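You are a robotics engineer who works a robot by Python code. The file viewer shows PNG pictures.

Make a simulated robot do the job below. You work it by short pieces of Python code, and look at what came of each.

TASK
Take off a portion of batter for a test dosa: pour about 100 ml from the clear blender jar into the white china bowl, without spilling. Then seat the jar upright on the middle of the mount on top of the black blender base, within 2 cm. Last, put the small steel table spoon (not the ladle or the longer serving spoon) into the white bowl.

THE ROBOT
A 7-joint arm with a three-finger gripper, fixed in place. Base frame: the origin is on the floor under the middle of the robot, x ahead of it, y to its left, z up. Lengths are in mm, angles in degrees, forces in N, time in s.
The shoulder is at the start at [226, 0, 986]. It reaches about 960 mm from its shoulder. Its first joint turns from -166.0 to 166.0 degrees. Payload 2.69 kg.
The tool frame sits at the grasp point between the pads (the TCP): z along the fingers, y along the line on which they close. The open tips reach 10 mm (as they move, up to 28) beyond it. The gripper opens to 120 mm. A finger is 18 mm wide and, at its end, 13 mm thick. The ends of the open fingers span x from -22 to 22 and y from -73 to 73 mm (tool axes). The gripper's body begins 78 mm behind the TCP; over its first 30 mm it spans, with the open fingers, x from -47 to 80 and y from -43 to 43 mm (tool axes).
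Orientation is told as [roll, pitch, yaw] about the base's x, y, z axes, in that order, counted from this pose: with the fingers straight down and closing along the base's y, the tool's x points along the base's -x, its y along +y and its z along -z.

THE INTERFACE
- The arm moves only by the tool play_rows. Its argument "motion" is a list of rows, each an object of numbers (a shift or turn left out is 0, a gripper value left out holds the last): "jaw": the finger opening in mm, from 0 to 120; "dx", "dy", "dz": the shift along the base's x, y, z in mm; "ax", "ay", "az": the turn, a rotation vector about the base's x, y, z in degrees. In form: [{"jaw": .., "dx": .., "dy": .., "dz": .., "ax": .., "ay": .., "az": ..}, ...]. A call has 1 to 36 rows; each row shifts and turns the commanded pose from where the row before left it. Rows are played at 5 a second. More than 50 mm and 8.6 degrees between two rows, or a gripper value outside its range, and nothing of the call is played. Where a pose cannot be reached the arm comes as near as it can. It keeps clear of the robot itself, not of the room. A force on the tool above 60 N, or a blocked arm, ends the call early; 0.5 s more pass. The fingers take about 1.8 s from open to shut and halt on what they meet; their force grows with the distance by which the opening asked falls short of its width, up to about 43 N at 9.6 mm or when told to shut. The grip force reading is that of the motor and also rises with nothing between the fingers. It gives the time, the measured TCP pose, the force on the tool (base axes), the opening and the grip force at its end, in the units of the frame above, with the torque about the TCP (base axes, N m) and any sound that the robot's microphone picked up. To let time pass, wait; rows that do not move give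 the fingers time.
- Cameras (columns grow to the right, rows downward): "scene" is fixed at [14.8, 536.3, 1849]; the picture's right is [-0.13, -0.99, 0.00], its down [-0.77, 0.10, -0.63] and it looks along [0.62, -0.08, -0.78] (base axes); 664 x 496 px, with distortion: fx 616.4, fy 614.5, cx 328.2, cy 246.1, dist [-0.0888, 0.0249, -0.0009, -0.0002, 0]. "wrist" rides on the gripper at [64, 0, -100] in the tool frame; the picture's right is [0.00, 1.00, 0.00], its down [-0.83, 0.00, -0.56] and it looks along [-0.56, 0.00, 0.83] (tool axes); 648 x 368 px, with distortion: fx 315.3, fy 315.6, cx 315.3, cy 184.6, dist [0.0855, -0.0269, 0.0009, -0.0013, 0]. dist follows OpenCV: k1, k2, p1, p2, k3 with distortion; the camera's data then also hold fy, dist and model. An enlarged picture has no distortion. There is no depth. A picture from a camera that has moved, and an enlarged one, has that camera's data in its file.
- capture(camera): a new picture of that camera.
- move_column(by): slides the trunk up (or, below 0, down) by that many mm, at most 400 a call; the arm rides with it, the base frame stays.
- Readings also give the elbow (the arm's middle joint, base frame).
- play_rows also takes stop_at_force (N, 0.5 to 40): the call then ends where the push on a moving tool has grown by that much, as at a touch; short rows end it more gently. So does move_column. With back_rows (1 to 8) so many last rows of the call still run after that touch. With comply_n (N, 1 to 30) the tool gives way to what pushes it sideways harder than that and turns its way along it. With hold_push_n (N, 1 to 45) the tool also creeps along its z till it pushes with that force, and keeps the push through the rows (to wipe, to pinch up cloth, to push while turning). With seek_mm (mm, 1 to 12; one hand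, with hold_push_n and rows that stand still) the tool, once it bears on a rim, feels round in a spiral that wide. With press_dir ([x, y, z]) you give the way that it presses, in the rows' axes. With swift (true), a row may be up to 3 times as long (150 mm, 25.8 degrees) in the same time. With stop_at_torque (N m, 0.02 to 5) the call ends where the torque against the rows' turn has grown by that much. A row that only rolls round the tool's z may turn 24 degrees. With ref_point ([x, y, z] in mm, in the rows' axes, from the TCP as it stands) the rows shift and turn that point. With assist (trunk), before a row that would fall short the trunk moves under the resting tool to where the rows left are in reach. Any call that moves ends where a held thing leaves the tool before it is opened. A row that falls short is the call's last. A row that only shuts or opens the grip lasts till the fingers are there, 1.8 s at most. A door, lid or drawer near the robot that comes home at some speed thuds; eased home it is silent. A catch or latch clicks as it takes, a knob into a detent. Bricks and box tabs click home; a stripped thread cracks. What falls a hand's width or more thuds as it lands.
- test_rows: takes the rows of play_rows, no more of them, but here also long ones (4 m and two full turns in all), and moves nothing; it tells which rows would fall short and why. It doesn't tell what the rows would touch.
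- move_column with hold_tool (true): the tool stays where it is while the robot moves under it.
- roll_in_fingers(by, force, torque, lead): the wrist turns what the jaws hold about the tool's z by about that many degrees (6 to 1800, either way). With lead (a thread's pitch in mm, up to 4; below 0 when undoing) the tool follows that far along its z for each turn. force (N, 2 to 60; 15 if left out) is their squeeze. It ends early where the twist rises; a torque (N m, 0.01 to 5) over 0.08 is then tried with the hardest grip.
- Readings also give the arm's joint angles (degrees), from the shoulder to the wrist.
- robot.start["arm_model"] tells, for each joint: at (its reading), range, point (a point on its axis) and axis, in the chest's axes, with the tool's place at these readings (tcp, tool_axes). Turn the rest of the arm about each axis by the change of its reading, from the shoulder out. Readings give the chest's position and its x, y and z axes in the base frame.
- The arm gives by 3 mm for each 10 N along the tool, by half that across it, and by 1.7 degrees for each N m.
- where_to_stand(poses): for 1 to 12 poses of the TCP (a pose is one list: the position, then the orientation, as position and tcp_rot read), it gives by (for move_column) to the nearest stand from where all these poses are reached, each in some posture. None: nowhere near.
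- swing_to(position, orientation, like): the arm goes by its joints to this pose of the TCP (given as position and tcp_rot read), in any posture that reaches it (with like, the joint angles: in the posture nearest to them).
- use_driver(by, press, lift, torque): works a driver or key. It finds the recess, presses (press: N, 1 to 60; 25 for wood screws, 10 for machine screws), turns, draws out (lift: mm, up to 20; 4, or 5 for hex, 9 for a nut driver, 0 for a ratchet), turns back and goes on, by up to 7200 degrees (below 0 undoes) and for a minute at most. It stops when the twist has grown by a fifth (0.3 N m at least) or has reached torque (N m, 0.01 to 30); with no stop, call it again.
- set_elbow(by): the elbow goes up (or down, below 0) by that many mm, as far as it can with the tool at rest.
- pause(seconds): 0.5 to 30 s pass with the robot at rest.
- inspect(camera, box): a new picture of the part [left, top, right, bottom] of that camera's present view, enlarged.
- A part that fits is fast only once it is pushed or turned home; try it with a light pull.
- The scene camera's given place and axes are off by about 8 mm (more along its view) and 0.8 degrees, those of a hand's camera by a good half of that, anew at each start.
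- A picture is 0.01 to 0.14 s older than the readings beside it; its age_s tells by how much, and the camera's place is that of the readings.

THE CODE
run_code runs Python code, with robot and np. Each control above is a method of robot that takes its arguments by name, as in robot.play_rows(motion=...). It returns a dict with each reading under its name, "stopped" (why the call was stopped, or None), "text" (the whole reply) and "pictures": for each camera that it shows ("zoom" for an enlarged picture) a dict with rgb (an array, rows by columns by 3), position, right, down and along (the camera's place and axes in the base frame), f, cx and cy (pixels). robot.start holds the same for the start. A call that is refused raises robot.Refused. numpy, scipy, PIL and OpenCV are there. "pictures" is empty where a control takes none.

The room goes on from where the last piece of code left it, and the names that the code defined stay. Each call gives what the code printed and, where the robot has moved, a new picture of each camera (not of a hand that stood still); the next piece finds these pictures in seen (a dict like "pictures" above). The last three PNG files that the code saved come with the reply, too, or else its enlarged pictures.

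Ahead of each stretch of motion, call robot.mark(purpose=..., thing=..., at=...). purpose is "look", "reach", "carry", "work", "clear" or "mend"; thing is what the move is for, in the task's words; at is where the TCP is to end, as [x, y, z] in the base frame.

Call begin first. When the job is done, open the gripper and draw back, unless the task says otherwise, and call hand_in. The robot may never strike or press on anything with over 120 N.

Request:
begin()

```text
The code runs in /workdir/runs/start0.
time: 0.0
position: [750.9, 34.8, 959.8]
tcp_rot: [0.1, 0.1, 0.0]
contact_force: [-0.6, 0.3, 0.0]
wrist_torque: [0.0, 0.01, 0.0]
width: 120.0
gripper_force: 0.0
joint angles: [-48.4, 100.5, 69.7, 88.3, -100.5, -110.3, -43.6]
elbow: [483.3, 239.2, 1062.2]
trunk travel left (down, up): [-563.0, 50.0]
chest position: [126.2, -0.9, 985.9]
chest axes: [[1.0, 0.0, 0.0], [0.0, 1.0, 0.0], [0.0, 0.0, 1.0]]
at 0 s; pictures: scene, wrist
```

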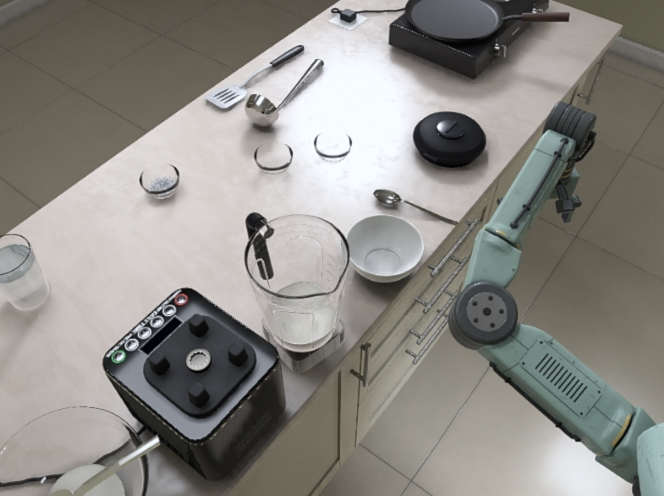

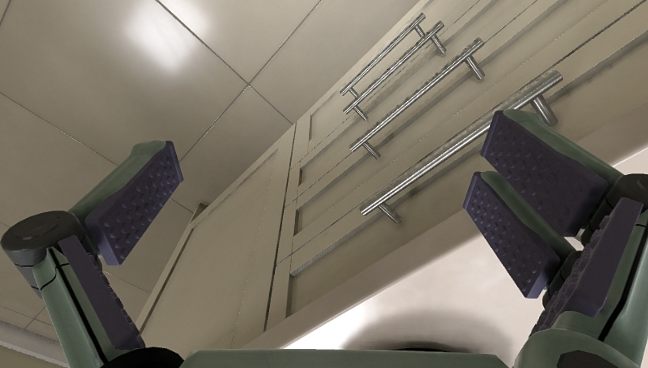

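```python
import json
from PIL import Image
s=robot.start
for k,v in s.items():
    if k!='pictures': print(k, v)
for c,p in s['pictures'].items():
    print(c,{k:(v if k!='rgb' else v.shape) for k,v in p.items()})
Image.fromarray(s['pictures']['scene']['rgb']).resize((1328,992),Image.LANCZOS).save('s.png')
z=robot.inspect(camera='scene',box=[220,190,440,380])
Image.fromarray(z['pictures']['zoom']['rgb']).save('z1.png')
print({k:(v if k!='rgb' else v.shape) for k,v in z['pictures']['zoom'].items()})
z2=robot.inspect(camera='scene',box=[80,270,310,490])
Image.fromarray(z2['pictures']['zoom']['rgb']).save('z2.png')
```

```text
stopped None
text time: 0.0
position: [750.9, 34.8, 959.8]
tcp_rot: [0.1, 0.1, 0.0]
contact_force: [-0.6, 0.3, 0.0]
wrist_torque: [0.0, 0.01, 0.0]
width: 120.0
gripper_force: 0.0
joint angles: [-48.4, 100.5, 69.7, 88.3, -100.5, -110.3, -43.6]
elbow: [483.3, 239.2, 1062.2]
trunk travel left (down, up): [-563.0, 50.0]
chest position: [126.2, -0.9, 985.9]
chest axes: [[1.0, 0.0, 0.0], [0.0, 1.0, 0.0], [0.0, 0.0, 1.0]]
time 0.0
position [750.9, 34.8, 959.8]
tcp_rot [0.1, 0.1, 0.0]
contact_force [-0.6, 0.3, 0.0]
wrist_torque [0.0, 0.01, 0.0]
width 120.0
gripper_force 0.0
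joint angles [-48.4, 100.5, 69.7, 88.3, -100.5, -110.3, -43.6]
elbow [483.3, 239.2, 1062.2]
trunk travel left (down, up) [-563.0, 50.0]
chest position [126.2, -0.9, 985.9]
chest axes [[1.0, 0.0, 0.0], [0.0, 1.0, 0.0], [0.0, 0.0, 1.0]]
arm_model {'at': [-48.43, 100.49, 69.73, 88.25, -100.53, -110.26, -43.59], 'range': [[-164.0, 164.0], [-66.0, 124.0], [-147.0, 147.0], [2.0, 147.0], [-164.0, 164.0], [-115.0, 115.0], [-172.0, 172.0]], 'point': [[100.0, 0.0, 100.0], [100.0, 0.0, 0.0], [170.5, 79.5, 19.7], [358.2, 241.2, 77.5], [458.7, 193.4, 123.4], [625.1, 35.0, 208.2], [625.1, 35.0, 138.2]], 'axis': [[0.0, 0.0, -1.0], [0.7482, -0.6635, 0.0], [0.6524, 0.7357, 0.182], [0.3725, -0.1022, -0.9224], [0.6796, -0.6468, 0.3461], [-0.6894, -0.7244, -0.0001], [0.0, 0.0002, -1.0]], 'slides': [False, False, False, False, False, False, False], 'tcp': [625.1, 35.1, -27.2], 'tool_axes': [[-1.0, -0.0001, 0.0], [-0.0001, 1.0, 0.0002], [0.0, 0.0002, -1.0]]}
scene {'position': array([  14.8,  536.3, 1849. ]), 'right': array([-0.1316, -0.9913,  0.    ]), 'down': array([-0.7735,  0.1027, -0.6255]), 'along': array([ 0.62  , -0.0823, -0.7802]), 'f': 616.4, 'cx': 328.2, 'cy': 246.1, 'fy': 614.5, 'dist': array([-0.0888,  0.0249, -0.0009, -0.0002,  0.    ]), 'model': 'radial', 'age_s': 0.105, 'rgb': (496, 664, 3)}
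wrist {'position': array([ 687.9,   34.8, 1058.7]), 'right': array([-4.3e-03,  1.0e+00,  8.0e-04]), 'down': array([0.8319, 0.0031, 0.5548]), 'along': array([ 0.5548,  0.0031, -0.832 ]), 'f': 315.3, 'cx': 315.3, 'cy': 184.6, 'fy': 315.6, 'dist': array([ 0.0855, -0.0269,  0.0009, -0.0013,  0.    ]), 'model': 'radial', 'age_s': 0.094, 'rgb': (368, 648, 3)}
{'position': array([  14.8,  536.3, 1849. ]), 'right': array([-0.1316, -0.9913,  0.    ]), 'down': array([-0.7735,  0.1027, -0.6255]), 'along': array([ 0.62  , -0.0823, -0.7802]), 'f': 1600.1, 'cx': 327.0, 'cy': 146.3, 'age_s': 0.105, 'rgb': (498, 664, 3)}
at 0 s; pictures: s.png, z1.png, z2.png
```

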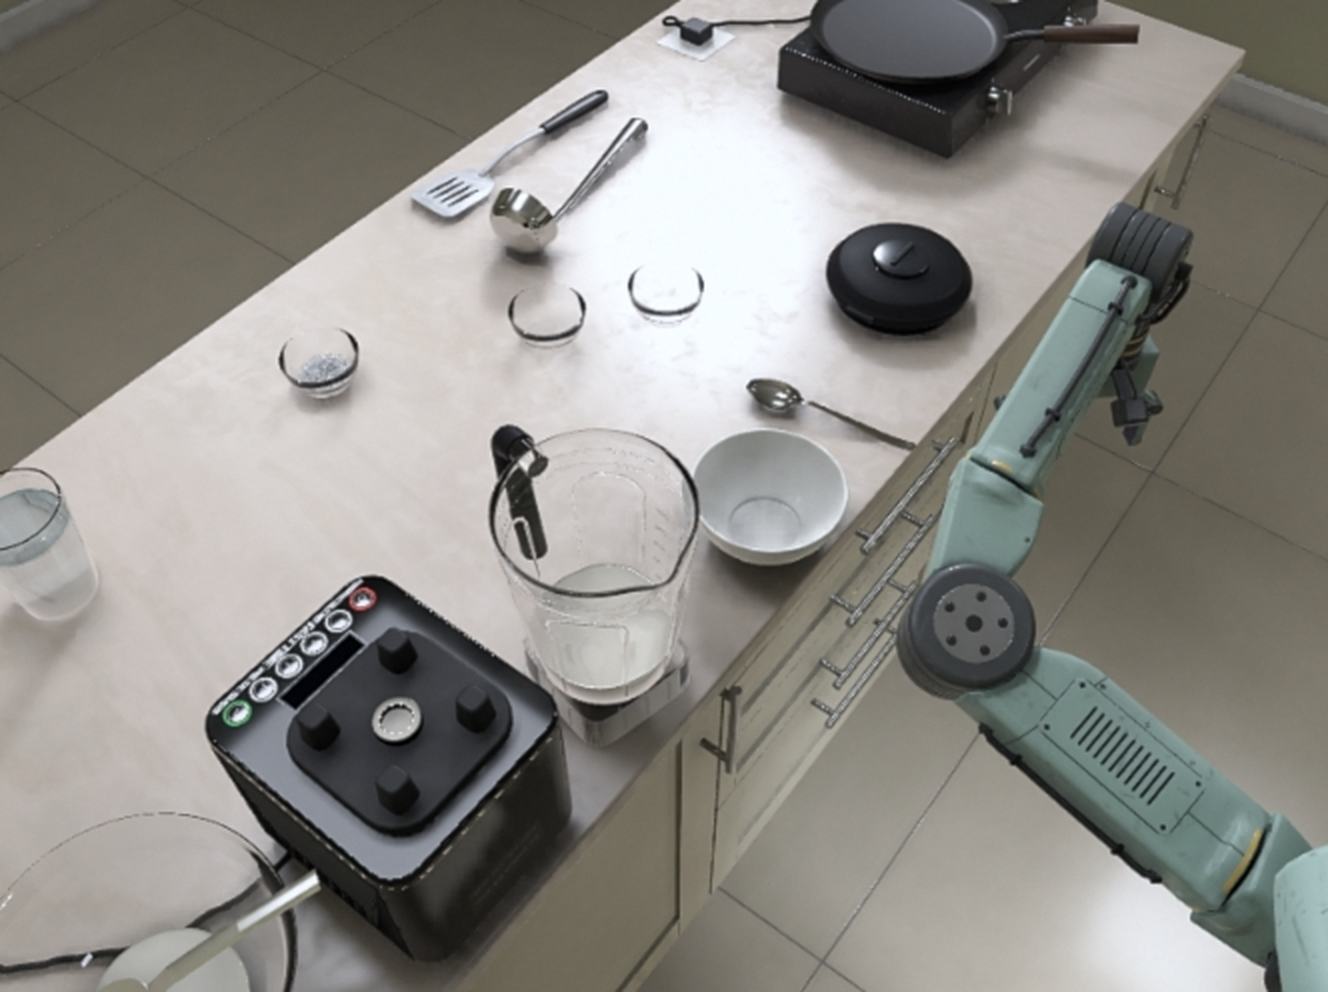

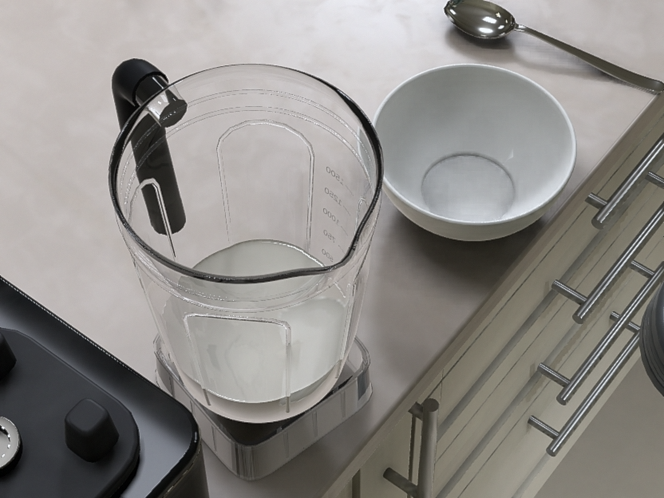

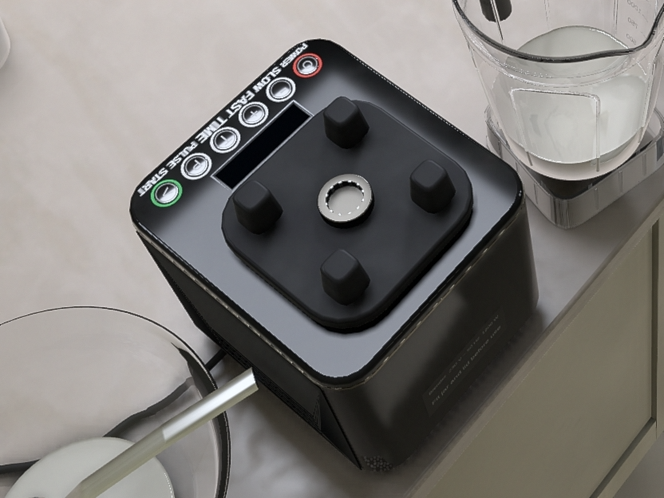

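```python
import cv2
def ray(p,u,v):
    f=p['f'];fy=p.get('fy',f)
    if 'dist' in p:
        K=np.array([[f,0,p['cx']],[0,fy,p['cy']],[0,0,1.]])
        x,y=cv2.undistortPoints(np.array([[[u,v]]],float),K,np.array(p['dist'],float))[0,0]
    else:
        x=(u-p['cx'])/f;y=(v-p['cy'])/fy
    d=np.array(p['along'])+x*np.array(p['right'])+y*np.array(p['down'])
    return np.array(p['position'],float),d/np.linalg.norm(d)
def onz(p,u,v,z):
    o,d=ray(p,u,v);return o+d*(z-o[2])/d[2]
def proj(p,P):
    P=np.atleast_2d(np.array(P,float))-np.array(p['position'])
    M=np.array([p['right'],p['down'],p['along']]).T
    Q=np.linalg.solve(M,P.T).T
    x=Q[:,0]/Q[:,2];y=Q[:,1]/Q[:,2]
    if 'dist' in p:
        k1,k2,p1,p2,k3=p['dist'];r2=x*x+y*y;k=1+k1*r2+k2*r2*r2
        x,y=x*k+2*p1*x*y+p2*(r2+2*x*x),y*k+p1*(r2+2*y*y)+2*p2*x*y
    return np.c_[p['f']*x+p['cx'],p.get('fy',p['f'])*y+p['cy']]
def tri(*obs):
    A=np.zeros((3,3));b=np.zeros(3);R=[ray(*o) for o in obs]
    for o,d in R:
        M=np.eye(3)-np.outer(d,d);A+=M;b+=M@o
    X=np.linalg.solve(A,b)
    return X,[float(np.linalg.norm(np.cross(X-o,d))) for o,d in R]
def zoom(cam,box,name=None,scale=2):
    p=robot.inspect(camera=cam,box=box)['pictures']['zoom']
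    if name: save(p,name,scale)
    return p
def save(p,name,scale=2):
    im=Image.fromarray(p['rgb']);im.resize((int(im.width*scale),int(im.height*scale)),Image.LANCZOS).save(name)
np.set_printoptions(precision=1,suppress=True)
S0=s['pictures']['scene'];W0=s['pictures']['wrist']
Zj=zoom('scene',[210,200,380,380],'a.png')
Zh=zoom('scene',[380,180,520,370],'b.png')
save(W0,'c.png')
for Z in (Zj,Zh): print(Z['f'],Z['cx'],Z['cy'],Z['rgb'].shape)
```

```text
1688.2 423.7 127.0 (498, 664, 3)
1592.3 14.1 172.6 (498, 664, 3)
at 0 s; pictures: a.png, b.png, c.png
```

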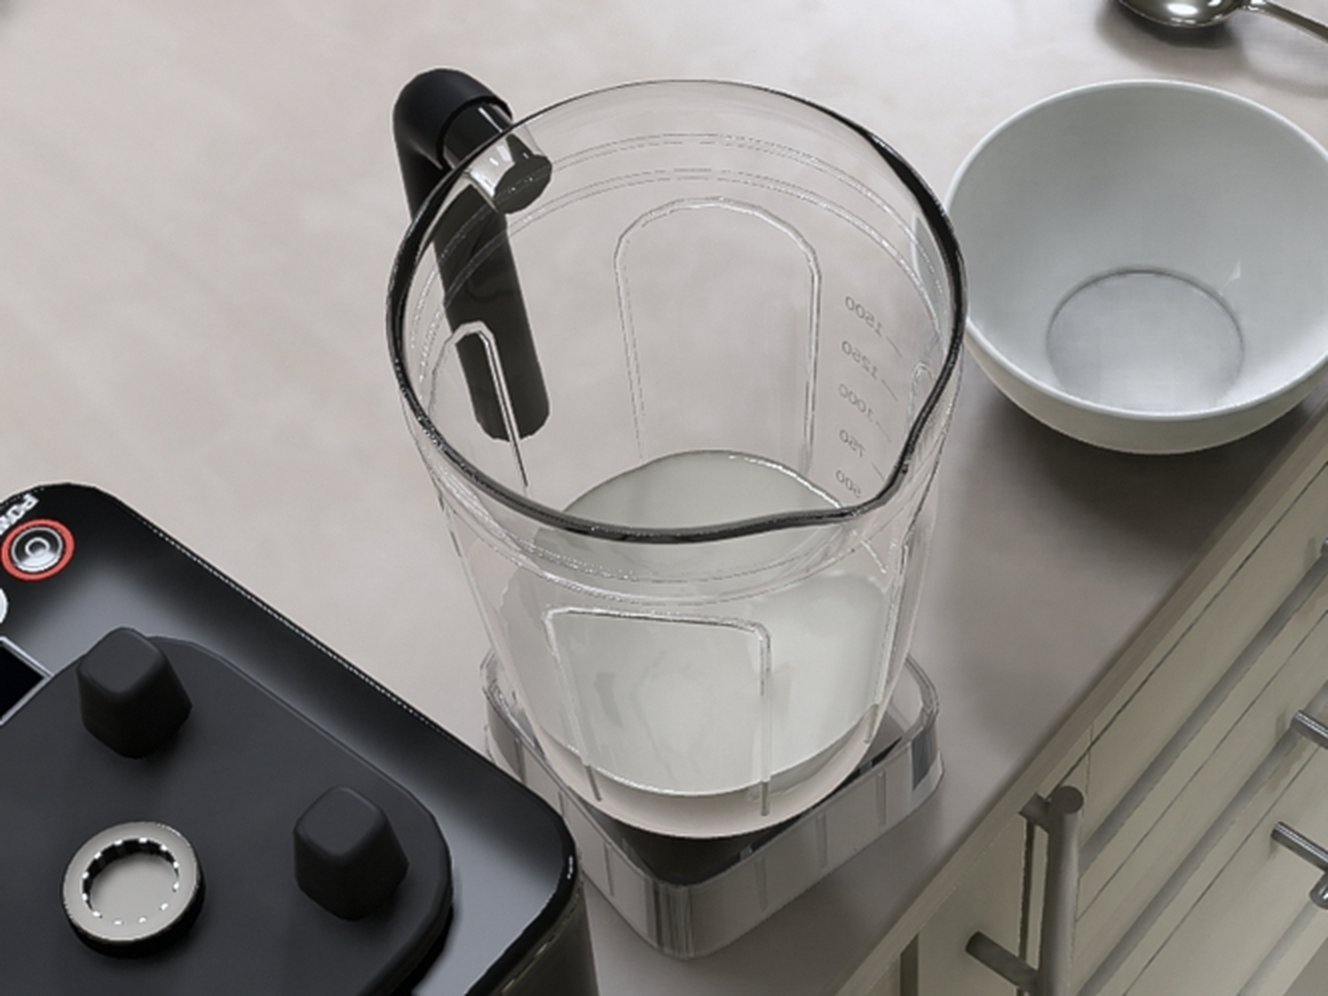

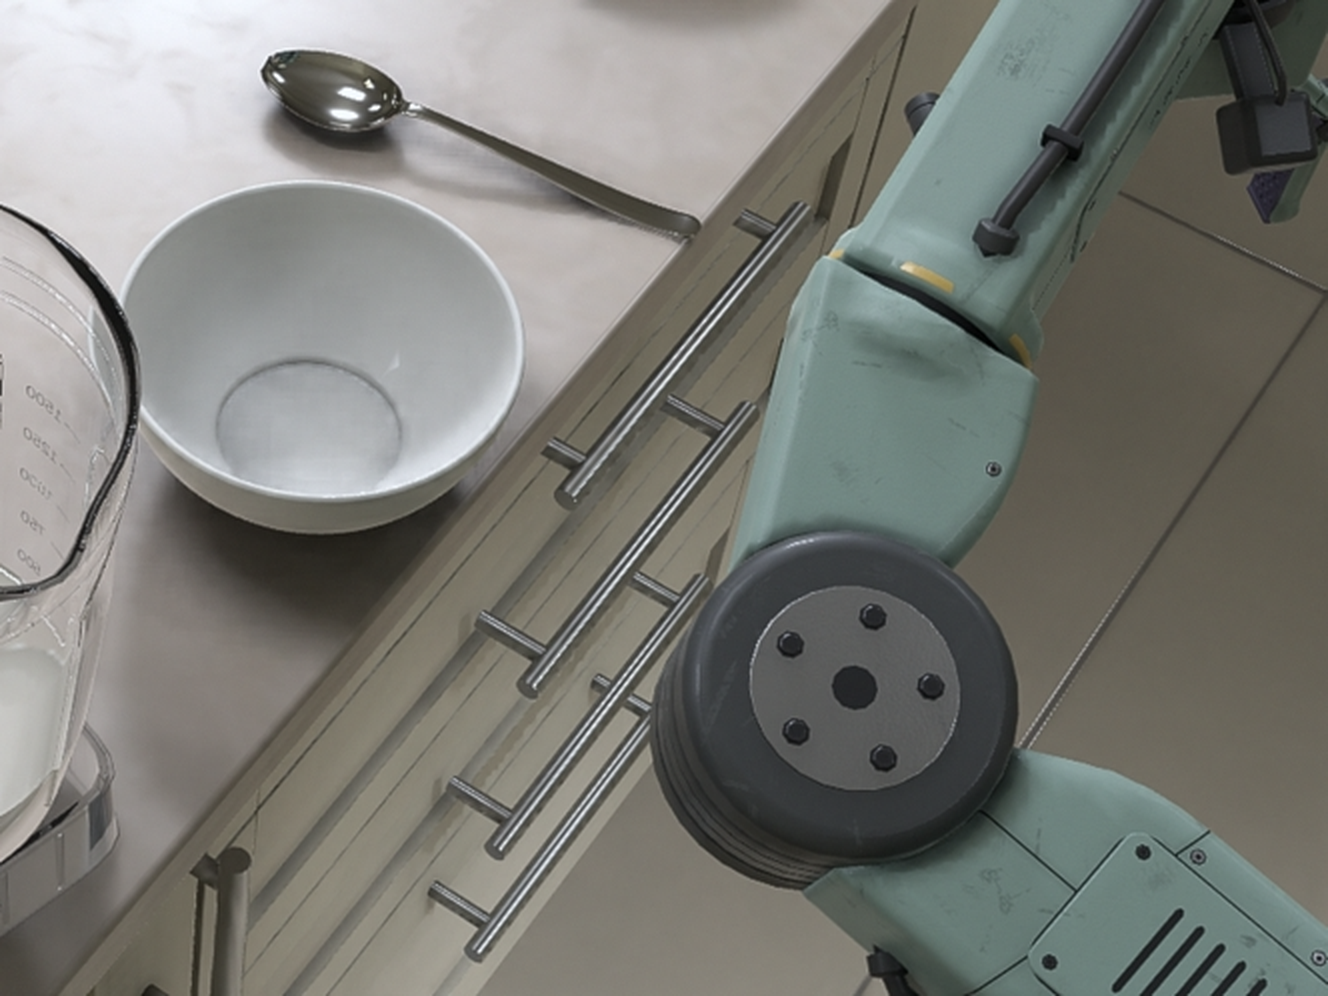

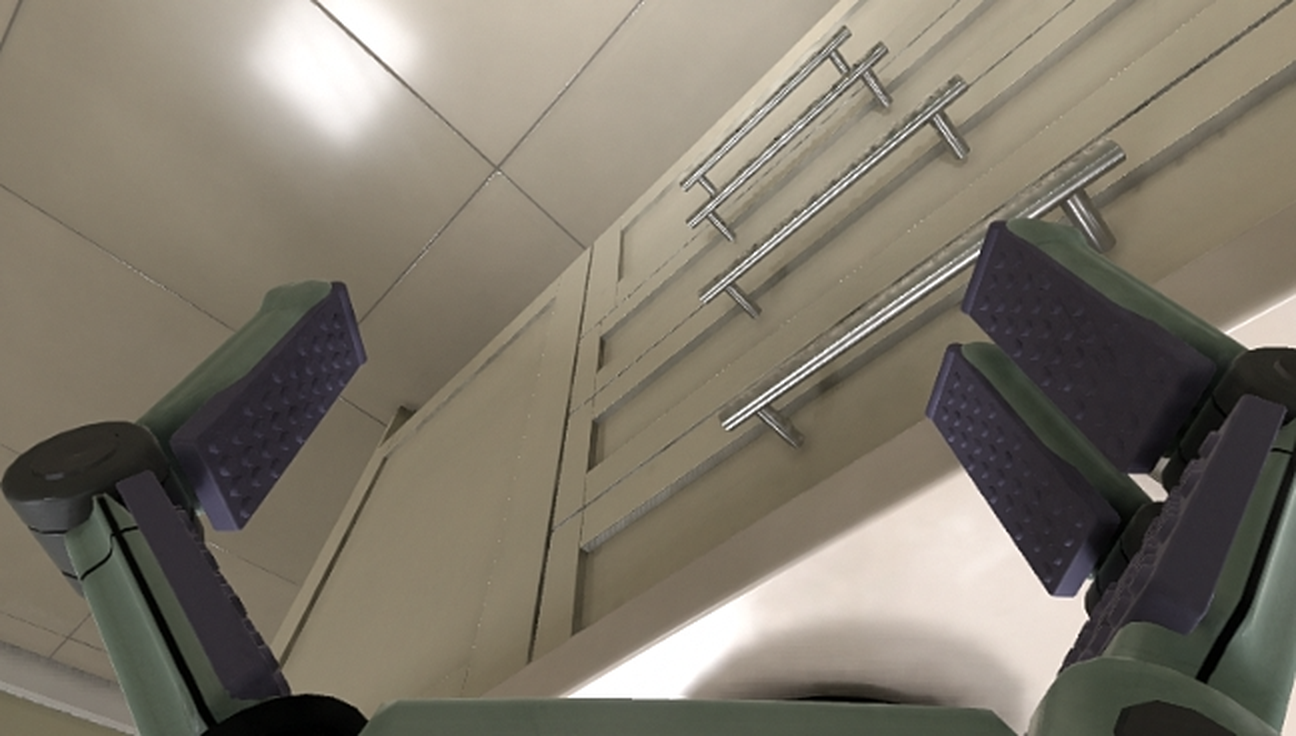

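```python
def h(p,u,v,sc=2): return (p,(u+.5)/sc-.5,(v+.5)/sc-.5)
for a,b in [((802,207),(724,422)),((567,497),(1121,152)),((750,407),(703,297)),((529,686),(961,83)),((702,578),(690,223)),((496,850),(884,47)),((475,953),(846,31))]:
    print(tri(h(Zh,*a),h(W0,*b)))
def plane(p,a,b):
    o,d1=ray(*h(p,*a));o,d2=ray(*h(p,*b));n=np.cross(d1,d2);n/=np.linalg.norm(n);return n,n@o
n,c=plane(Zh,(895,0),(60,962))
for uv in [(570,694),(920,421),(1290,292)]:
    o,d=ray(*h(W0,*uv));t=(c-n@o)/(n@d);print(o+t*d)
for z in (850,870,900):
    print(z,[onz(*h(S0,*uv),z) for uv in [(1243,50),(915,447),(690,705),(680,0),(0,472)]])
```

```text
(array([881.1,  82.1, 807.3]), [4.738817173715605, 4.738817173715572])
(array([750.8, 220.4, 799.6]), [7.94439303805885, 7.944393038058968])
(array([880.7,  82.9, 667.7]), [7.005524546517205, 7.005524546516802])
(array([750.2, 219.8, 657. ]), [8.12562132058905, 8.125621320589037])
(array([881.3,  83.6, 525.9]), [7.93561619795107, 7.93561619795116])
(array([748.2, 220.4, 516.9]), [9.459945960052531, 9.459945960052453])
(array([748. , 219.9, 414.2]), [9.97676794059319, 9.976767940592888])
[937.   11.8 917.1]
[830.5 139.5 877.4]
[760.6 194.4 914.8]
850 [array([1549.7, -568.1,  850. ]), array([834.7, 147.6, 850. ]), array([557.1, 433.8, 850. ]), array([1783.7,  265. ,  850. ]), array([ 929.9, 1129.7,  850. ])]
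870 [array([1518.9, -545.9,  870. ]), array([818.3, 155.4, 870. ]), array([546.3, 435.8, 870. ]), array([1748.3,  270.5,  870. ]), array([ 911.6, 1117.8,  870. ])]
900 [array([1472.9, -512.8,  900. ]), array([793.7, 167. , 900. ]), array([530. , 438.9, 900. ]), array([1695.1,  278.6,  900. ]), array([ 884.1, 1100. ,  900. ])]
at 0 s; pictures: none, as the robot has not moved
```

```python
Za=zoom('scene',[245,285,360,380],'a.png')
Zb=zoom('scene',[235,205,360,305],'b.png')
Zc=zoom('scene',[135,300,265,425],'c.png')
for z in (900,):
    print([onz(*h(Zj,*uv),z) for uv in [(680,958),(943,775),(487,735)]])
for z in (1100,1120,1140,1160):
    P=np.array([onz(*h(Zj,*uv),z) for uv in [(385,320),(966,300),(690,80),(660,545)]])
    print(z,P[:,:2].tolist(),P.mean(0),np.linalg.norm(P[0]-P[1]),np.linalg.norm(P[2]-P[3]), onz(*h(Zj,885,506),z))
```

```text
[array([499.8, 524.2, 900. ]), array([552.9, 434.1, 900. ]), array([586.9, 578.1, 900. ])]
1100 [[603.7616916035115, 588.8574650935761], [589.3729495311898, 426.51866890000565], [681.9346577321492, 494.9889813402071], [518.4095876212368, 519.8681082370961]] [ 598.4  507.6 1100. ] 162.97521482729027 165.40683030011274 [ 523.   458.8 1100. ]
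1120 [[588.0350776755139, 587.454061486271], [574.0305476745492, 429.45007961028585], [664.1206481798888, 496.0920793017503], [504.96206859263236, 520.3068770425141]] [ 582.8  508.3 1120. ] 158.62340668770977 160.99009250838742 [ 509.4  460.9 1120. ]
1140 [[572.3084637475162, 586.0506578789659], [558.6881458179085, 432.38149032056606], [646.3066386276284, 497.1951772632935], [491.5145495640279, 520.7456458479321]] [ 567.2  509.1 1140. ] 154.27159854812928 156.5733547166621 [ 495.8  462.9 1140. ]
1160 [[556.5818498195185, 584.6472542716608], [543.345743961268, 435.3129010308463], [628.4926290753681, 498.2982752248367], [478.0670305354235, 521.18441465335]] [ 551.6  509.9 1160. ] 149.91979040854872 152.15661692493669 [ 482.3  465.  1160. ]
at 0 s; pictures: a.png, b.png, c.png
```

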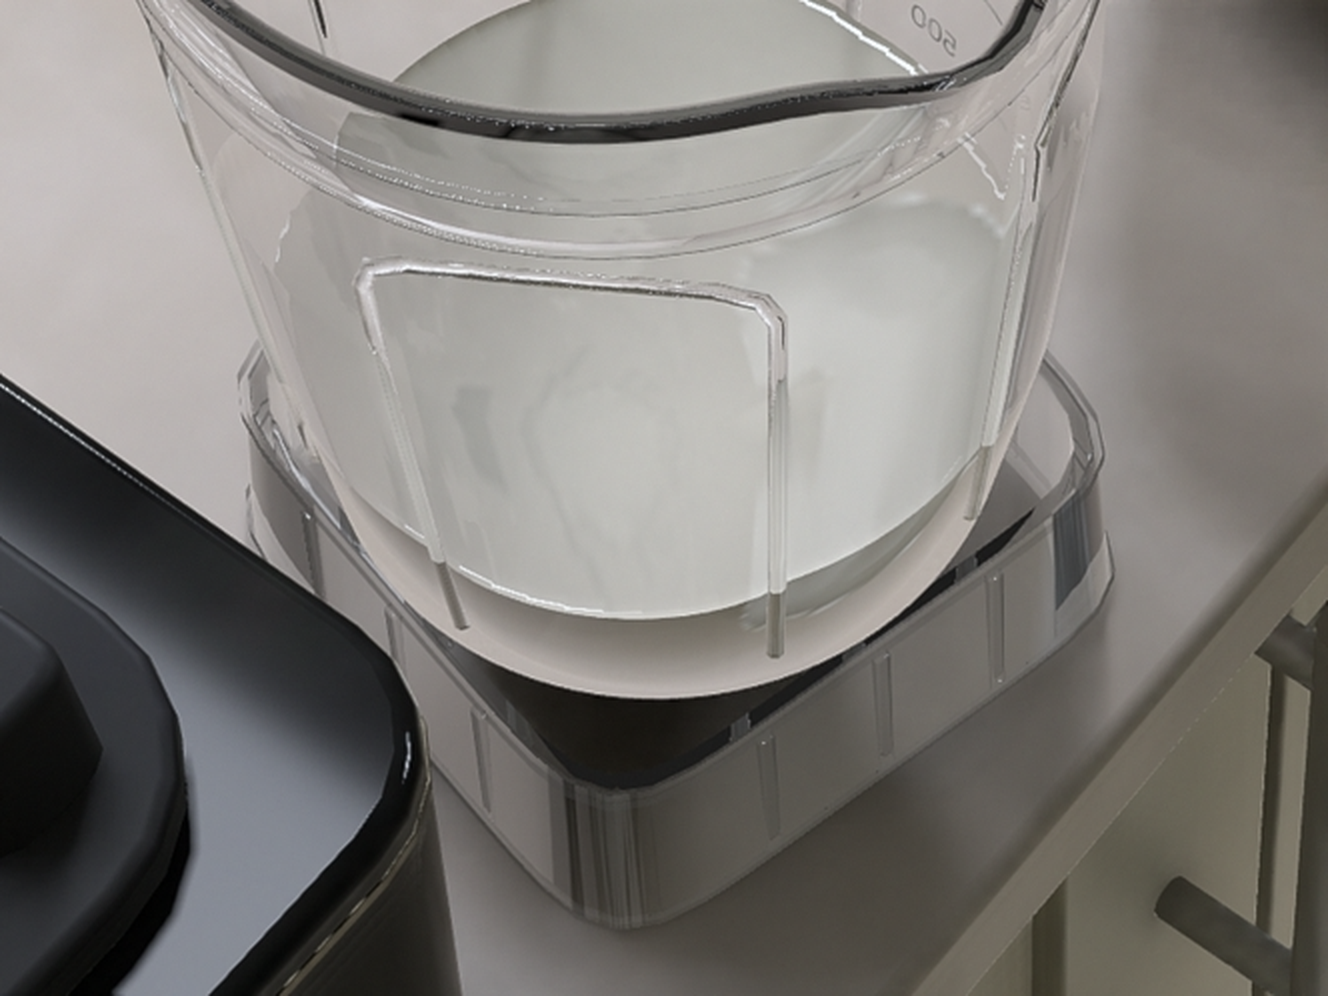

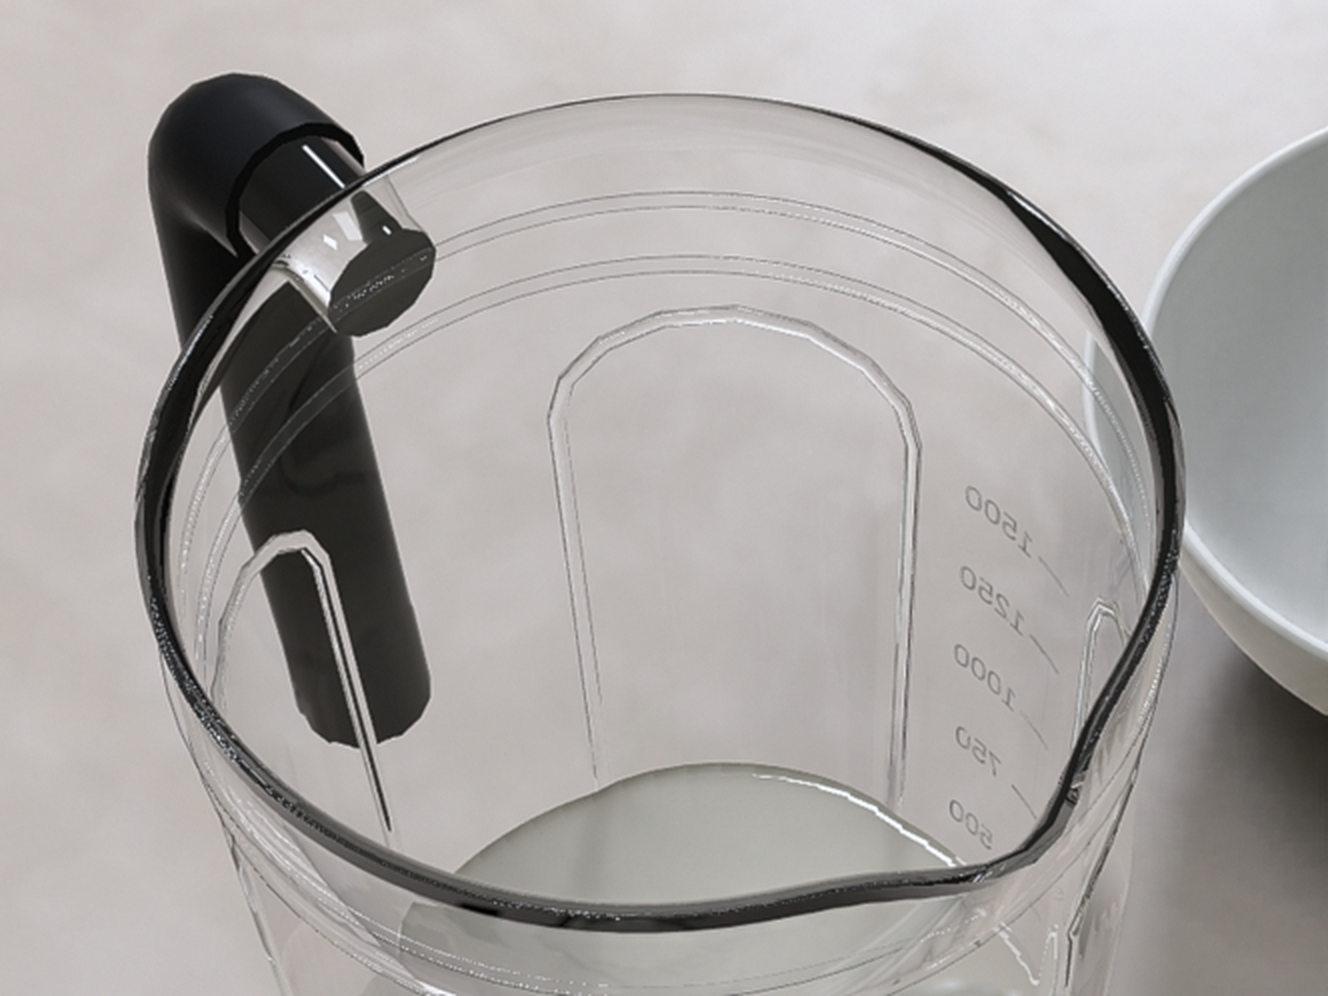

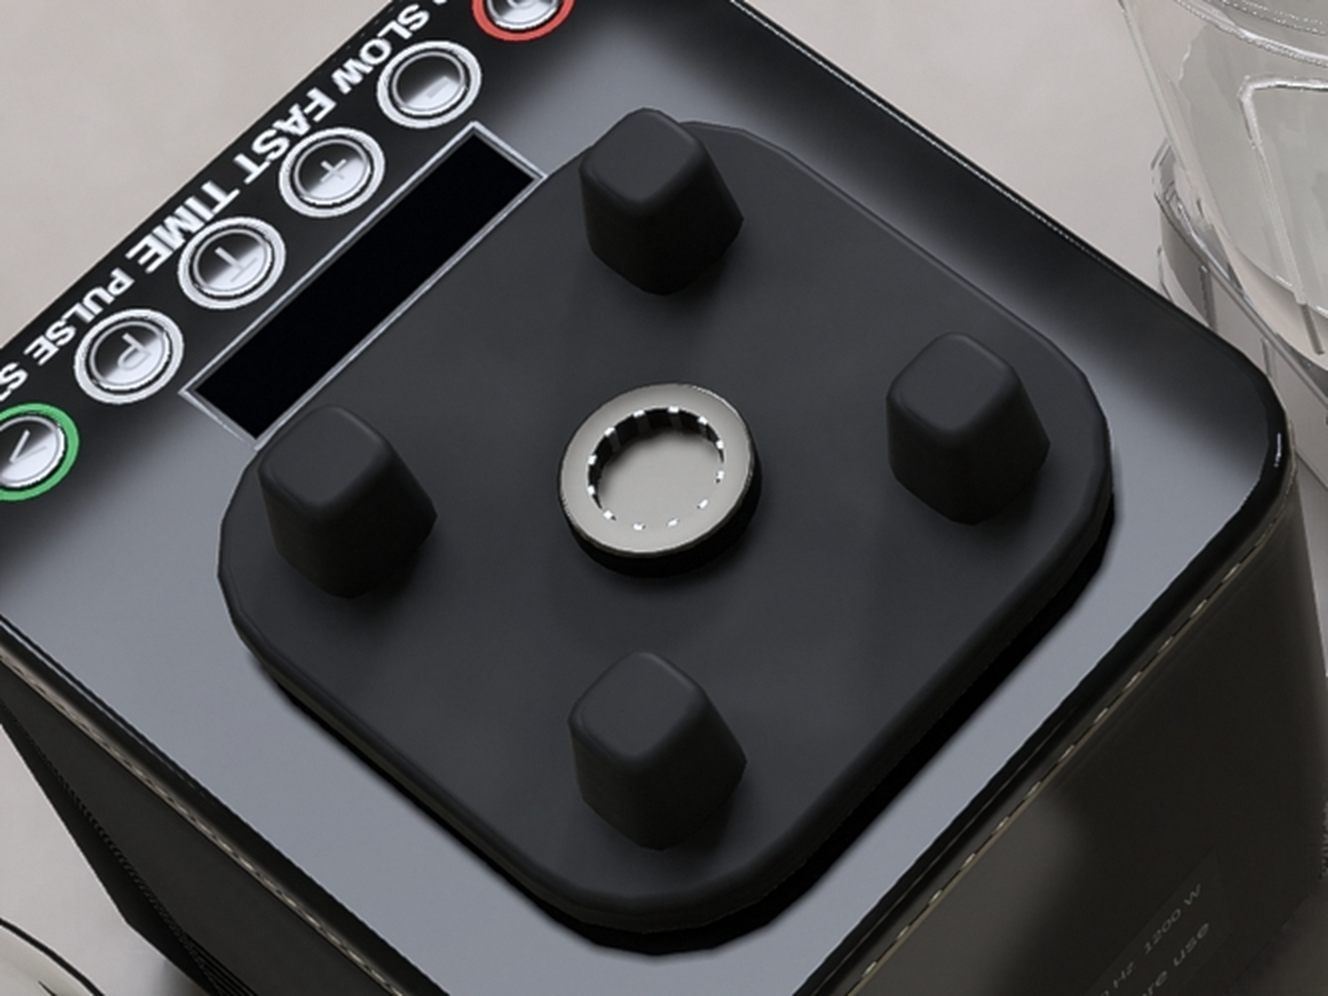

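```python
from scipy.spatial.transform import Rotation as Rot, Slerp, RotationSpline
from scipy.interpolate import CubicSpline, PchipInterpolator
from scipy.optimize import least_squares
R0=np.diag([-1.,1,-1])
def Rof(r): return Rot.from_euler('xyz',r,degrees=True).as_matrix()@R0
def rpy(R): return Rot.from_matrix(R@R0).as_euler('xyz',degrees=True)
def pose(r): return np.array(r['position'],float),Rof(r['tcp_rot'])
def Rside(phi,pitch=0):
    a=np.radians(phi);b=np.radians(pitch)
    z=np.array([np.cos(a)*np.cos(b),np.sin(a)*np.cos(b),-np.sin(b)]);y=np.array([np.sin(a),-np.cos(a),0]);return np.c_[np.cross(y,z),y,z]
def rows_from(poses,jaws=None):
    out=[]
    for i in range(1,len(poses)):
        d=poses[i][0]-poses[i-1][0];a=Rot.from_matrix(poses[i][1]@poses[i-1][1].T).as_rotvec(degrees=True)
        r=dict(dx=float(d[0]),dy=float(d[1]),dz=float(d[2]),ax=float(a[0]),ay=float(a[1]),az=float(a[2]))
        if jaws is not None: r['jaw']=float(jaws[i])
        out.append(r)
    return out
def path(way,n,ease=0.6):
    P=np.array([w[0] for w in way],float);Rs=Rot.from_matrix([w[1] for w in way])
    seg=[max(np.linalg.norm(P[i+1]-P[i])/50,np.degrees((Rs[i+1]*Rs[i].inv()).magnitude())/8.6,1e-3) for i in range(len(way)-1)]
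    t=np.r_[0,np.cumsum(seg)];t/=t[-1]
    u=np.linspace(0,1,n+1);u=np.clip(u-ease*np.sin(2*np.pi*u)/(2*np.pi),0,1)
    pp=PchipInterpolator(t,P)(u);rr=(Slerp(t,Rs) if len(way)==2 else RotationSpline(t,Rs))(u).as_matrix()
    return list(zip(pp,rr))
def mx(rows): return max(np.linalg.norm([r['dx'],r['dy'],r['dz']]) for r in rows),max(np.linalg.norm([r['ax'],r['ay'],r['az']]) for r in rows)
AM=s['arm_model']
def fk(q,chest):
    R=np.eye(3);t=np.zeros(3);pts=[]
    for i in range(7):
        p=np.array(AM['point'][i]);a=np.array(AM['axis'][i]);a=a/np.linalg.norm(a)
        pts.append(R@p+t+chest)
        Ri=Rot.from_rotvec(a*np.radians(q[i]-AM['at'][i])).as_matrix()
        t=t+R@(p-Ri@p);R=R@Ri
    return R@np.array(AM['tcp'])+t+chest,R@np.array(AM['tool_axes']).T,np.array(pts)
lo,hi=np.array(AM['range']).T
def ik(P,R,q0,chest):
    def f(q):
        p,r,_=fk(q,chest);return np.r_[p-P,5*Rot.from_matrix(r@R.T).as_rotvec(degrees=True),0.05*(q-q0)]
    o=least_squares(f,np.clip(q0,lo+.01,hi-.01),bounds=(lo,hi));return o.x,np.linalg.norm(o.fun[:6])
def preview(ps,r,step=3,q=None):
    q=np.array(r['joint angles']) if q is None else q;ch=np.array(r['chest position'])
    for i,(P,R) in enumerate(ps):
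        q,e=ik(P,R,q,ch)
        if i%step==0 or i==len(ps)-1:
            pts=fk(q,ch)[2];print(i,P,q,'el',pts[3],'wr',pts[5],round(e,1))
    return q
print('bowl',[onz(*h(Zh,*uv),962) for uv in [(115,340),(524,345),(320,180),(320,503)]])
print('spoon',[onz(*h(Zh,*uv),905) for uv in [(262,65),(700,228)]])
print('glass bowls',[onz(*h(S0,*uv),930) for uv in [(547,315),(666,290),(319,360)]],'black',onz(*h(S0,899,275),940))
print('handle',[onz(*h(Zb,235,150),z) for z in (1100,1110,1120)],[onz(*h(Zb,362,700),z) for z in (960,980,1000)])
print('mount',[onz(*h(Zc,657,468),z) for z in (1060,1080,1100)])
way=[pose(s),(np.array([765,90,1060.]),Slerp([0,1],Rot.from_matrix([pose(s)[1],Rside(108)]))(0.4).as_matrix()),(np.array([795,300,1135.]),Rside(108))]
ps=path(way,20);rows=rows_from(ps,np.linspace(120,60,21));print(mx(rows))
q=preview(ps,s)
ps2=path([way[-1],(np.array([722,490,1055.]),Rside(123)),(np.array([668,574,1050.]),Rside(123))],12)
q=preview(ps2,s,q=q)
print(robot.test_rows(motion=rows+rows_from(ps2))['text'])
```

```text
bowl [array([718.2, 411.8, 962. ]), array([696.7, 267.4, 962. ]), array([783.8, 324.7, 962. ]), array([637.9, 352.7, 962. ])]
spoon [array([898.2, 322.8, 905. ]), array([788.9, 168.4, 905. ])]
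glass bowls [array([1006.1,  524.8,  930. ]), array([1028.9,  391.5,  930. ]), array([970.2, 768.9, 930. ])] black [1009.4  133.4  940. ]
handle [array([ 679.4,  568.8, 1100. ]), array([ 670.6,  568.4, 1110. ]), array([ 661.7,  567.9, 1120. ])] [array([669.2, 559.7, 960. ]), array([654.5, 559.2, 980. ]), array([ 639.8,  558.7, 1000. ])]
mount [array([ 458.8,  665.8, 1060. ]), array([ 447.5,  662.5, 1080. ]), array([ 436.3,  659.2, 1100. ])]
(np.float64(27.123361336194662), np.float64(8.753248001835233))
0 [750.9  34.8 959.8] [ -48.4  100.6   69.7   88.1 -100.6 -110.5  -43.5] el [ 484.4  240.2 1064. ] wr [ 751.3   34.3 1195.2] 0.0
3 [753.1  40.1 981.3] [ -44.6  106.2   74.    80.3 -104.3 -115.   -36.3] el [ 494.3  215.6 1095.7] wr [ 775.8   22.2 1215. ] 0.0
6 [ 757.7   56.8 1018.8] [ -36.2  124.    99.5   66.  -119.8 -115.   -15.6] el [ 490.3  149.1 1182.3] wr [ 816.5    3.5 1239.2] 1.7
9 [ 765.8   94.1 1063.5] [ -10.2  124.   147.    37.1 -124.6 -115.    24. ] el [ 539.6   36.1 1162.6] wr [ 896.8   -4.2 1203.5] 80.9
12 [ 776.5  158.4 1100.6] [ -11.8  124.   147.    38.6  -99.3 -115.    51.3] el [ 538.5   44.9 1162.6] wr [ 897.1   10.1 1195. ] 86.0
15 [ 786.3  230.4 1123.4] [ -15.3  124.   147.    41.7  -80.2 -115.    71.2] el [ 535.2   63.6 1162.6] wr [ 895.9   41.6 1177.8] 47.1
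18 [ 792.4  279.4 1132.5] [ -18.7  124.   147.    47.2  -70.6 -115.    77.6] el [ 530.7   82.2 1162.6] wr [ 891.7   66.6 1146.9] 17.5
20 [ 795.  300. 1135.] [ -23.6  124.   141.1   52.2  -62.7 -115.    79.4] el [ 522.7  104.4 1164.4] wr [ 882.3   81.4 1133.9] 13.1
0 [ 795.  300. 1135.] [ -23.6  124.   141.1   52.2  -62.7 -115.    79.4] el [ 522.7  104.5 1164.4] wr [ 882.3   81.4 1133.9] 13.1
3 [ 783.5  343.5 1108.1] [ -28.6  123.7  141.1   56.3  -63.8 -115.    75.2] el [ 513.3  130.4 1162.5] wr [ 870.8  124.9 1108.1] 0.0
6 [ 746.3  439.2 1065.2] [ -34.2  116.7  144.2   48.   -63.2 -112.1   75.1] el [ 514.4  170.1 1122.1] wr [ 865.4  236.1 1065.2] 0.0
9 [ 696.8  532.9 1051.5] [ -41.9  114.8  145.9   45.6  -62.3 -105.3   75.3] el [ 491.6  211.1 1110.3] wr [ 825.9  336.  1051.5] 0.0
12 [ 668.  574. 1050.] [ -46.6  115.8  146.2   47.9  -61.8 -101.3   74.4] el [ 471.8  230.6 1116. ] wr [ 796.1  376.5 1050. ] 0.0
would fall short: row 7, 8, 9, 10, 11, 12, 13, 14, 15, 16, 17, 18, 19, 20, 21, 22, 23, 24, 25, 26, 27, 28, 29, 30, 31, 32 (row 7: joint 2, 6 at its end (1 is at the shoulder); short by 19.0 mm and 7.0 degrees; another posture of the arm reaches the last pose; with assist the robot looks for a place from which the rows are in reach)
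at 0 s; pictures: scene, wrist
```

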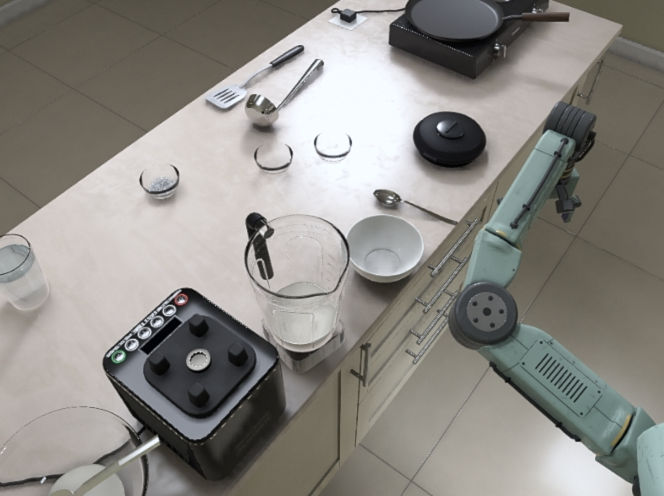

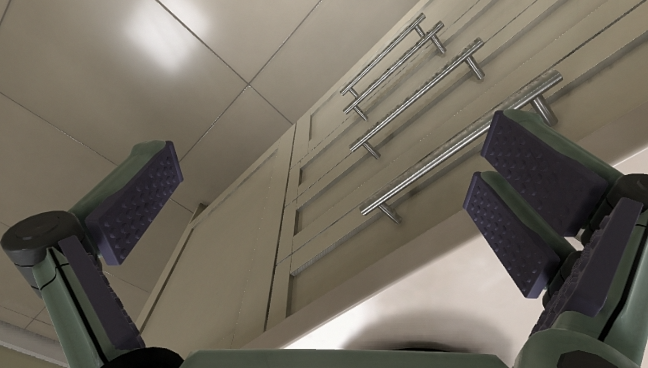

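```python
ch=np.array(s['chest position'])
def Rtilt(phi,th):
    R=Rside(phi);return Rot.from_rotvec(-R[:,2]*np.radians(th)).as_matrix()@R
print(Rtilt(90,70)[:,0])
keys={'A':(np.array([795,300,1135.]),Rside(108)),'B':(np.array([722,490,1055.]),Rside(123)),'G':(np.array([668,570,1050.]),Rside(123)),
'P':(np.array([850,340,1170.]),Rtilt(90,75)),'S':(np.array([530,578,1240.]),Rside(45))}
rng=np.random.default_rng(0)
for k,(P,R) in keys.items():
    sol=[]
    for i in range(60):
        q,e=ik(P,R,rng.uniform(lo,hi),ch);q,e=ik(P,R,q,ch)
        if e<1 and q[1]>0: sol.append(q)
    sol.sort(key=lambda q:(q[5]>0,q[2]))
    print(k)
    last=None
    for q in sol:
        if last is None or abs(q[2]-last[2])>25: print('  ',q,fk(q,ch)[2][3]);last=q
```

```text
[-0.9  0.   0.3]
A
   [  20.7  116.7 -112.6   58.3 -145.   -76.8   86.7] [ 544.3  -86.1 1135.5]
   [ 20.5  92.1 -66.7  58.4 162.5 -73.  111.8] [ 574.   -96.5 1013.3]
   [ 10.6  79.5 -36.8  58.4 130.3 -81.8 125.5] [583.1 -46.3 948.2]
   [ -6.7  73.8  -0.2  58.4  97.7 -98.1 132.7] [579.3  41.  919.5]
   [ -23.5   78.9   34.9   58.4   65.9 -115.   130.2] [563.4 123.5 945.2]
   [ 23.1 106.7 -93.3  58.3  14.1  72.5 -83.7] [ 557.6 -104.1 1087.8]
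   [ 16.6  85.5 -52.8  58.3 -33.3  76.3 -61. ] [579.7 -77.2 978.8]
   [  3.9  75.8 -21.9  58.3 -63.6  88.1 -50.4] [583.3 -12.1 929.6]
   [-13.2  74.5  12.7  58.3 -93.4 104.4 -47.1] [574.7  72.6 922.9]
B
   [ -13.2  114.8 -147.    44.6 -119.8  -86.7   76.4] [ 552.    95.3 1110.2]
   [  -5.8  107.4 -119.3   44.6 -145.7  -79.3   83.3] [ 570.    64.8 1077.2]
   [-13.8  76.5 -31.2  44.6 121.8 -86.  114.8] [568.7 102.  931.3]
   [ -29.    73.7    9.9   44.6   84.8 -100.5  118.2] [540.1 165.8 918.5]
   [ -39.1   78.2   39.1   44.6   57.1 -110.7  114.5] [518.1 207.6 939.3]
   [ -43.5  109.1  124.4   44.6  -41.9 -115.    81. ] [ 497.7  216.7 1084.7]
   [  -9.   111.5 -132.9   44.6   47.5   82.6 -100.6] [ 561.6   78.3 1095.8]
   [ -2.8  97.4 -93.   44.6   6.5  75.6 -86.7] [ 581.3   51.9 1030.6]
   [ -5.5  85.2 -62.   44.6 -27.5  77.9 -74.1] [581.7  64.8 972.2]
   [-12.7  77.2 -34.6  44.6 -55.   85.  -66. ] [570.6  97.2 934.6]
   [-22.9  73.5  -6.1  44.6 -80.9  94.7 -62. ] [552.1 140.5 917.6]
   [-43.5 109.1 124.5  44.6 138.1 115.  -99. ] [ 497.7  216.7 1084.7]
G
   [ -10.3  105.  -110.8   49.  -152.9  -67.7   84.5] [ 565.5   94.4 1067.3]
   [-10.4  86.4 -68.5  49.  156.9 -67.  104.7] [574.4  96.5 976. ]
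   [-21.5  73.8 -29.3  49.  115.8 -78.5 117.3] [549.6 144.8 915. ]
   [-39.3  71.6  14.7  49.   77.1 -95.5 119.2] [504.6 215.4 904.7]
   [ -53.1   81.    54.8   49.    38.4 -109.4  110.3] [464.5 268.8 949.6]
   [ -51.3  112.6  131.9   49.   -49.  -106.4   77.1] [ 460.2  249.1 1102.4]
   [ -10.7  105.9 -113.    49.    29.5   68.1  -96.4] [ 564.1   95.9 1071.3]
   [-11.3  84.5 -63.9  49.  -28.4  67.9 -73.3] [572.9 100.4 966.6]
   [-29.   71.2 -10.3  49.  -81.2  85.7 -60.4] [531.2 175.  903. ]
   [ -41.8   72.4   21.    49.  -108.5   98.   -61.5] [497.9 225.  908.3]
   [ -52.9   80.6   53.7   49.  -140.5  109.1  -69.3] [465.4 267.7 947.7]
   [-57.4 100.9 101.2  49.  164.  113.4 -91.2] [ 446.7  279.2 1047.4]
   [ -46.3  116.4  147.    49.   117.1  101.5 -106.3] [ 471.7  228.6 1119.7]
P
   [  19.8  119.3 -109.3   60.  -145.2  -55.    14.6] [ 538.2  -77.9 1151.9]
   [ 14.   87.4 -50.3  60.  132.6 -58.7  53.3] [582.7 -61.9 991.9]
   [  0.8  78.  -20.3  60.  101.1 -73.1  61.2] [585.4   6.2 943.7]
   [-16.3  77.   12.9  60.   71.7 -89.8  60.2] [572.5  92.1 938.2]
   [ -29.1   83.2   39.7   60.    46.4 -101.8   53. ] [552.5 154.5 970.3]
   [ -38.6   96.6   68.7   60.    13.4 -110.    38.2] [ 525.   195.7 1039.7]
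   [ -39.3  118.7  108.1   60.   -33.4 -106.1   15.2] [ 496.1  176.3 1149. ]
   [  18.5  122.1 -115.4   60.    41.8   57.  -168.3] [ 533.1  -69.6 1164.7]
   [  21.7  106.3  -85.6   60.     2.4   50.8 -149.8] [ 559.6  -95.5 1089.5]
   [  15.3   89.1  -54.1   60.   -42.6   57.2 -128.5] [ 581.2  -68.6 1000.9]
   [   5.    80.   -29.    60.   -70.6   68.7 -120.1] [586.2 -15.5 953.6]
   [  -8.1   76.3   -2.9   60.   -94.4   81.9 -118.2] [580.5  51.2 934.7]
   [ -22.5   79.1   25.3   60.  -119.5   95.6 -122.4] [564.2 122.4 948.9]
   [ -40.9  110.3   92.5   60.   164.   109.7 -156.6] [ 504.9  194.1 1109. ]
S
   [-10.  124.  -76.1 103.   37.4 -73.6 -94.1] [ 509.5   83.8 1194.3]
   [ -32.5   84.9  -44.1  103.     5.4  -90.6 -135.8] [517.3 213.7 979.2]
   [ -57.8   70.6  -15.3  103.   -17.4  -87.6 -164.1] [405.6 300.8 898.3]
   [-85.8  70.7  15.7 103.  -35.4 -75.7 172. ] [261.6 348.4 898.7]
   [-127.2  108.6   65.6  103.   -54.2  -33.6  124.1] [  48.2  286.7 1114.3]
   [ -10.   124.   -76.   103.  -142.6   73.6   85.9] [ 509.4   83.8 1194.3]
   [-70.7  68.8  -1.  103.  153.7  83.    4.5] [341.  328.1 888.8]
   [-117.4   92.5   52.3  103.   127.9   48.7  -38.8] [  85.7  330.4 1023. ]
at 0 s; pictures: none, as the robot has not moved
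```

```python
q0=np.array(s['joint angles'])
PA=np.array([800,370,1150.]);RA=Rside(108,5)
qA,e=ik(PA,RA,np.array([-32,118,140,55,-62,-108,76.]),ch);print(qA,e)
def jpath(qa,qb,n,ch,ease=.6):
    u=np.linspace(0,1,n+1);u=u-ease*np.sin(2*np.pi*u)/(2*np.pi)
    return [fk(qa+(qb-qa)*t,ch)[:2] for t in u]
ps=jpath(q0,qA,12,ch,0);ps[0]=pose(s);ps[-1]=(PA,RA)
for P,R in ps: print(P,R[:,2]*100,round(.72*P[0]+.69*P[1]))
rest=[keys['B'],keys['G'],(keys['G'][0]+[0,0,50],Rside(123)),(np.array([800,480,1110.]),Rtilt(108,15)),(np.array([890,380,1110.]),Rtilt(95,45)),(np.array([850,350,1170.]),Rtilt(95,75)),(np.array([820,350,1190.]),Rtilt(95,85)),(np.array([890,380,1150.]),Rtilt(95,45)),(np.array([780,420,1250.]),Rtilt(80,0)),(np.array([530,578,1290.]),Rside(45)),keys['S']]
print(robot.test_rows(motion=rows_from(ps+rest))['text'])
preview(rest,s,1,qA)
```

```text
[ -29.2  124.   137.4   47.1  -62.3 -108.1   84.3] 0.014123043978863688
[750.9  34.8 959.8] [  -0.2    0.2 -100. ] 565
[768.8  54.1 940.6] [ -1.7  10.7 -99.4] 591
[784.2  78.8 926.4] [ -3.4  21.6 -97.6] 619
[797.4 107.3 917.5] [ -5.1  32.6 -94.4] 648
[808.3 139.  914.7] [ -6.9  43.6 -89.7] 678
[817.  172.7 918.7] [ -8.7  54.2 -83.6] 707
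[823.3 207.5 930.2] [-10.8  64.1 -76. ] 736
[827.  242.2 949.4] [-13.1  73.  -67.1] 763
[828.  275.4 976.2] [-15.8  80.7 -56.9] 786
[ 826.   305.9 1010.4] [-18.8  87.  -45.7] 806
[ 820.9  332.6 1051.3] [-22.3  91.5 -33.7] 821
[ 812.2  354.3 1098.2] [-26.3  94.1 -21.3] 829
[ 800.  370. 1150.] [-30.8  94.7  -8.7] 831
every row is in reach
0 [ 722.  490. 1055.] [ -38.4  114.   143.1   44.6  -60.5 -109.7   76.3] el [ 506.   194.  1106.7] wr [ 850.1  292.5 1055. ] 0.0
1 [ 668.  570. 1050.] [ -47.5  115.7  143.7   49.   -59.9 -102.6   74.4] el [ 469.   233.3 1116.4] wr [ 796.2  372.5 1050. ] 0.0
2 [ 668.  570. 1100.] [ -46.8  118.5  143.5   45.7  -60.  -101.7   79.9] el [ 467.4  225.2 1132.7] wr [ 796.1  372.5 1100. ] 0.0
3 [ 800.  480. 1110.] [-32.9 114.6 141.6  35.9 -56.  -96.5  70.3] el [ 522.6  164.9 1110.4] wr [ 872.6  256.1 1110. ] 0.0
4 [ 890.  380. 1110.] [-23.1 112.6 138.1  32.7 -52.  -93.1  42.2] el [ 550.5  111.9 1099.8] wr [ 910.5  145.5 1110. ] 0.0
5 [ 850.  350. 1170.] [ -30.   124.   130.9   51.   -51.9 -101.1   10.9] el [ 509.2  131.7 1168. ] wr [ 870.6  115.5 1170. ] 0.1
6 [ 820.  350. 1190.] [ -39.5  124.   114.5   60.4  -41.4 -107.8    3.6] el [ 483.2  169.5 1175. ] wr [ 840.6  115.5 1189.9] 0.0
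7 [ 890.  380. 1150.] [-22.6 110.4 123.7  24.8 -38.2 -92.8  50.6] el [ 555.2  104.6 1092.9] wr [ 910.1  145.4 1149.9] 0.3
8 [ 780.  420. 1250.] [-64.  124.   90.3  77.1 -32.7 -95.   97. ] el [ 388.7  252.1 1187. ] wr [ 739.2  188.2 1250. ] 0.1
9 [ 530.  578. 1290.] [-116.2   98.7   50.3   96.9  -58.1  -49.2  143.6] el [  95.1  327.4 1062.6] wr [ 363.6  411.5 1290. ] 0.1
10 [ 530.  578. 1240.] [-117.8   92.9   52.8  103.   -52.3  -48.2  140.7] el [  84.   329.3 1025.6] wr [ 363.5  411.6 1240. ] 0.0
at 0 s; pictures: scene, wrist
```

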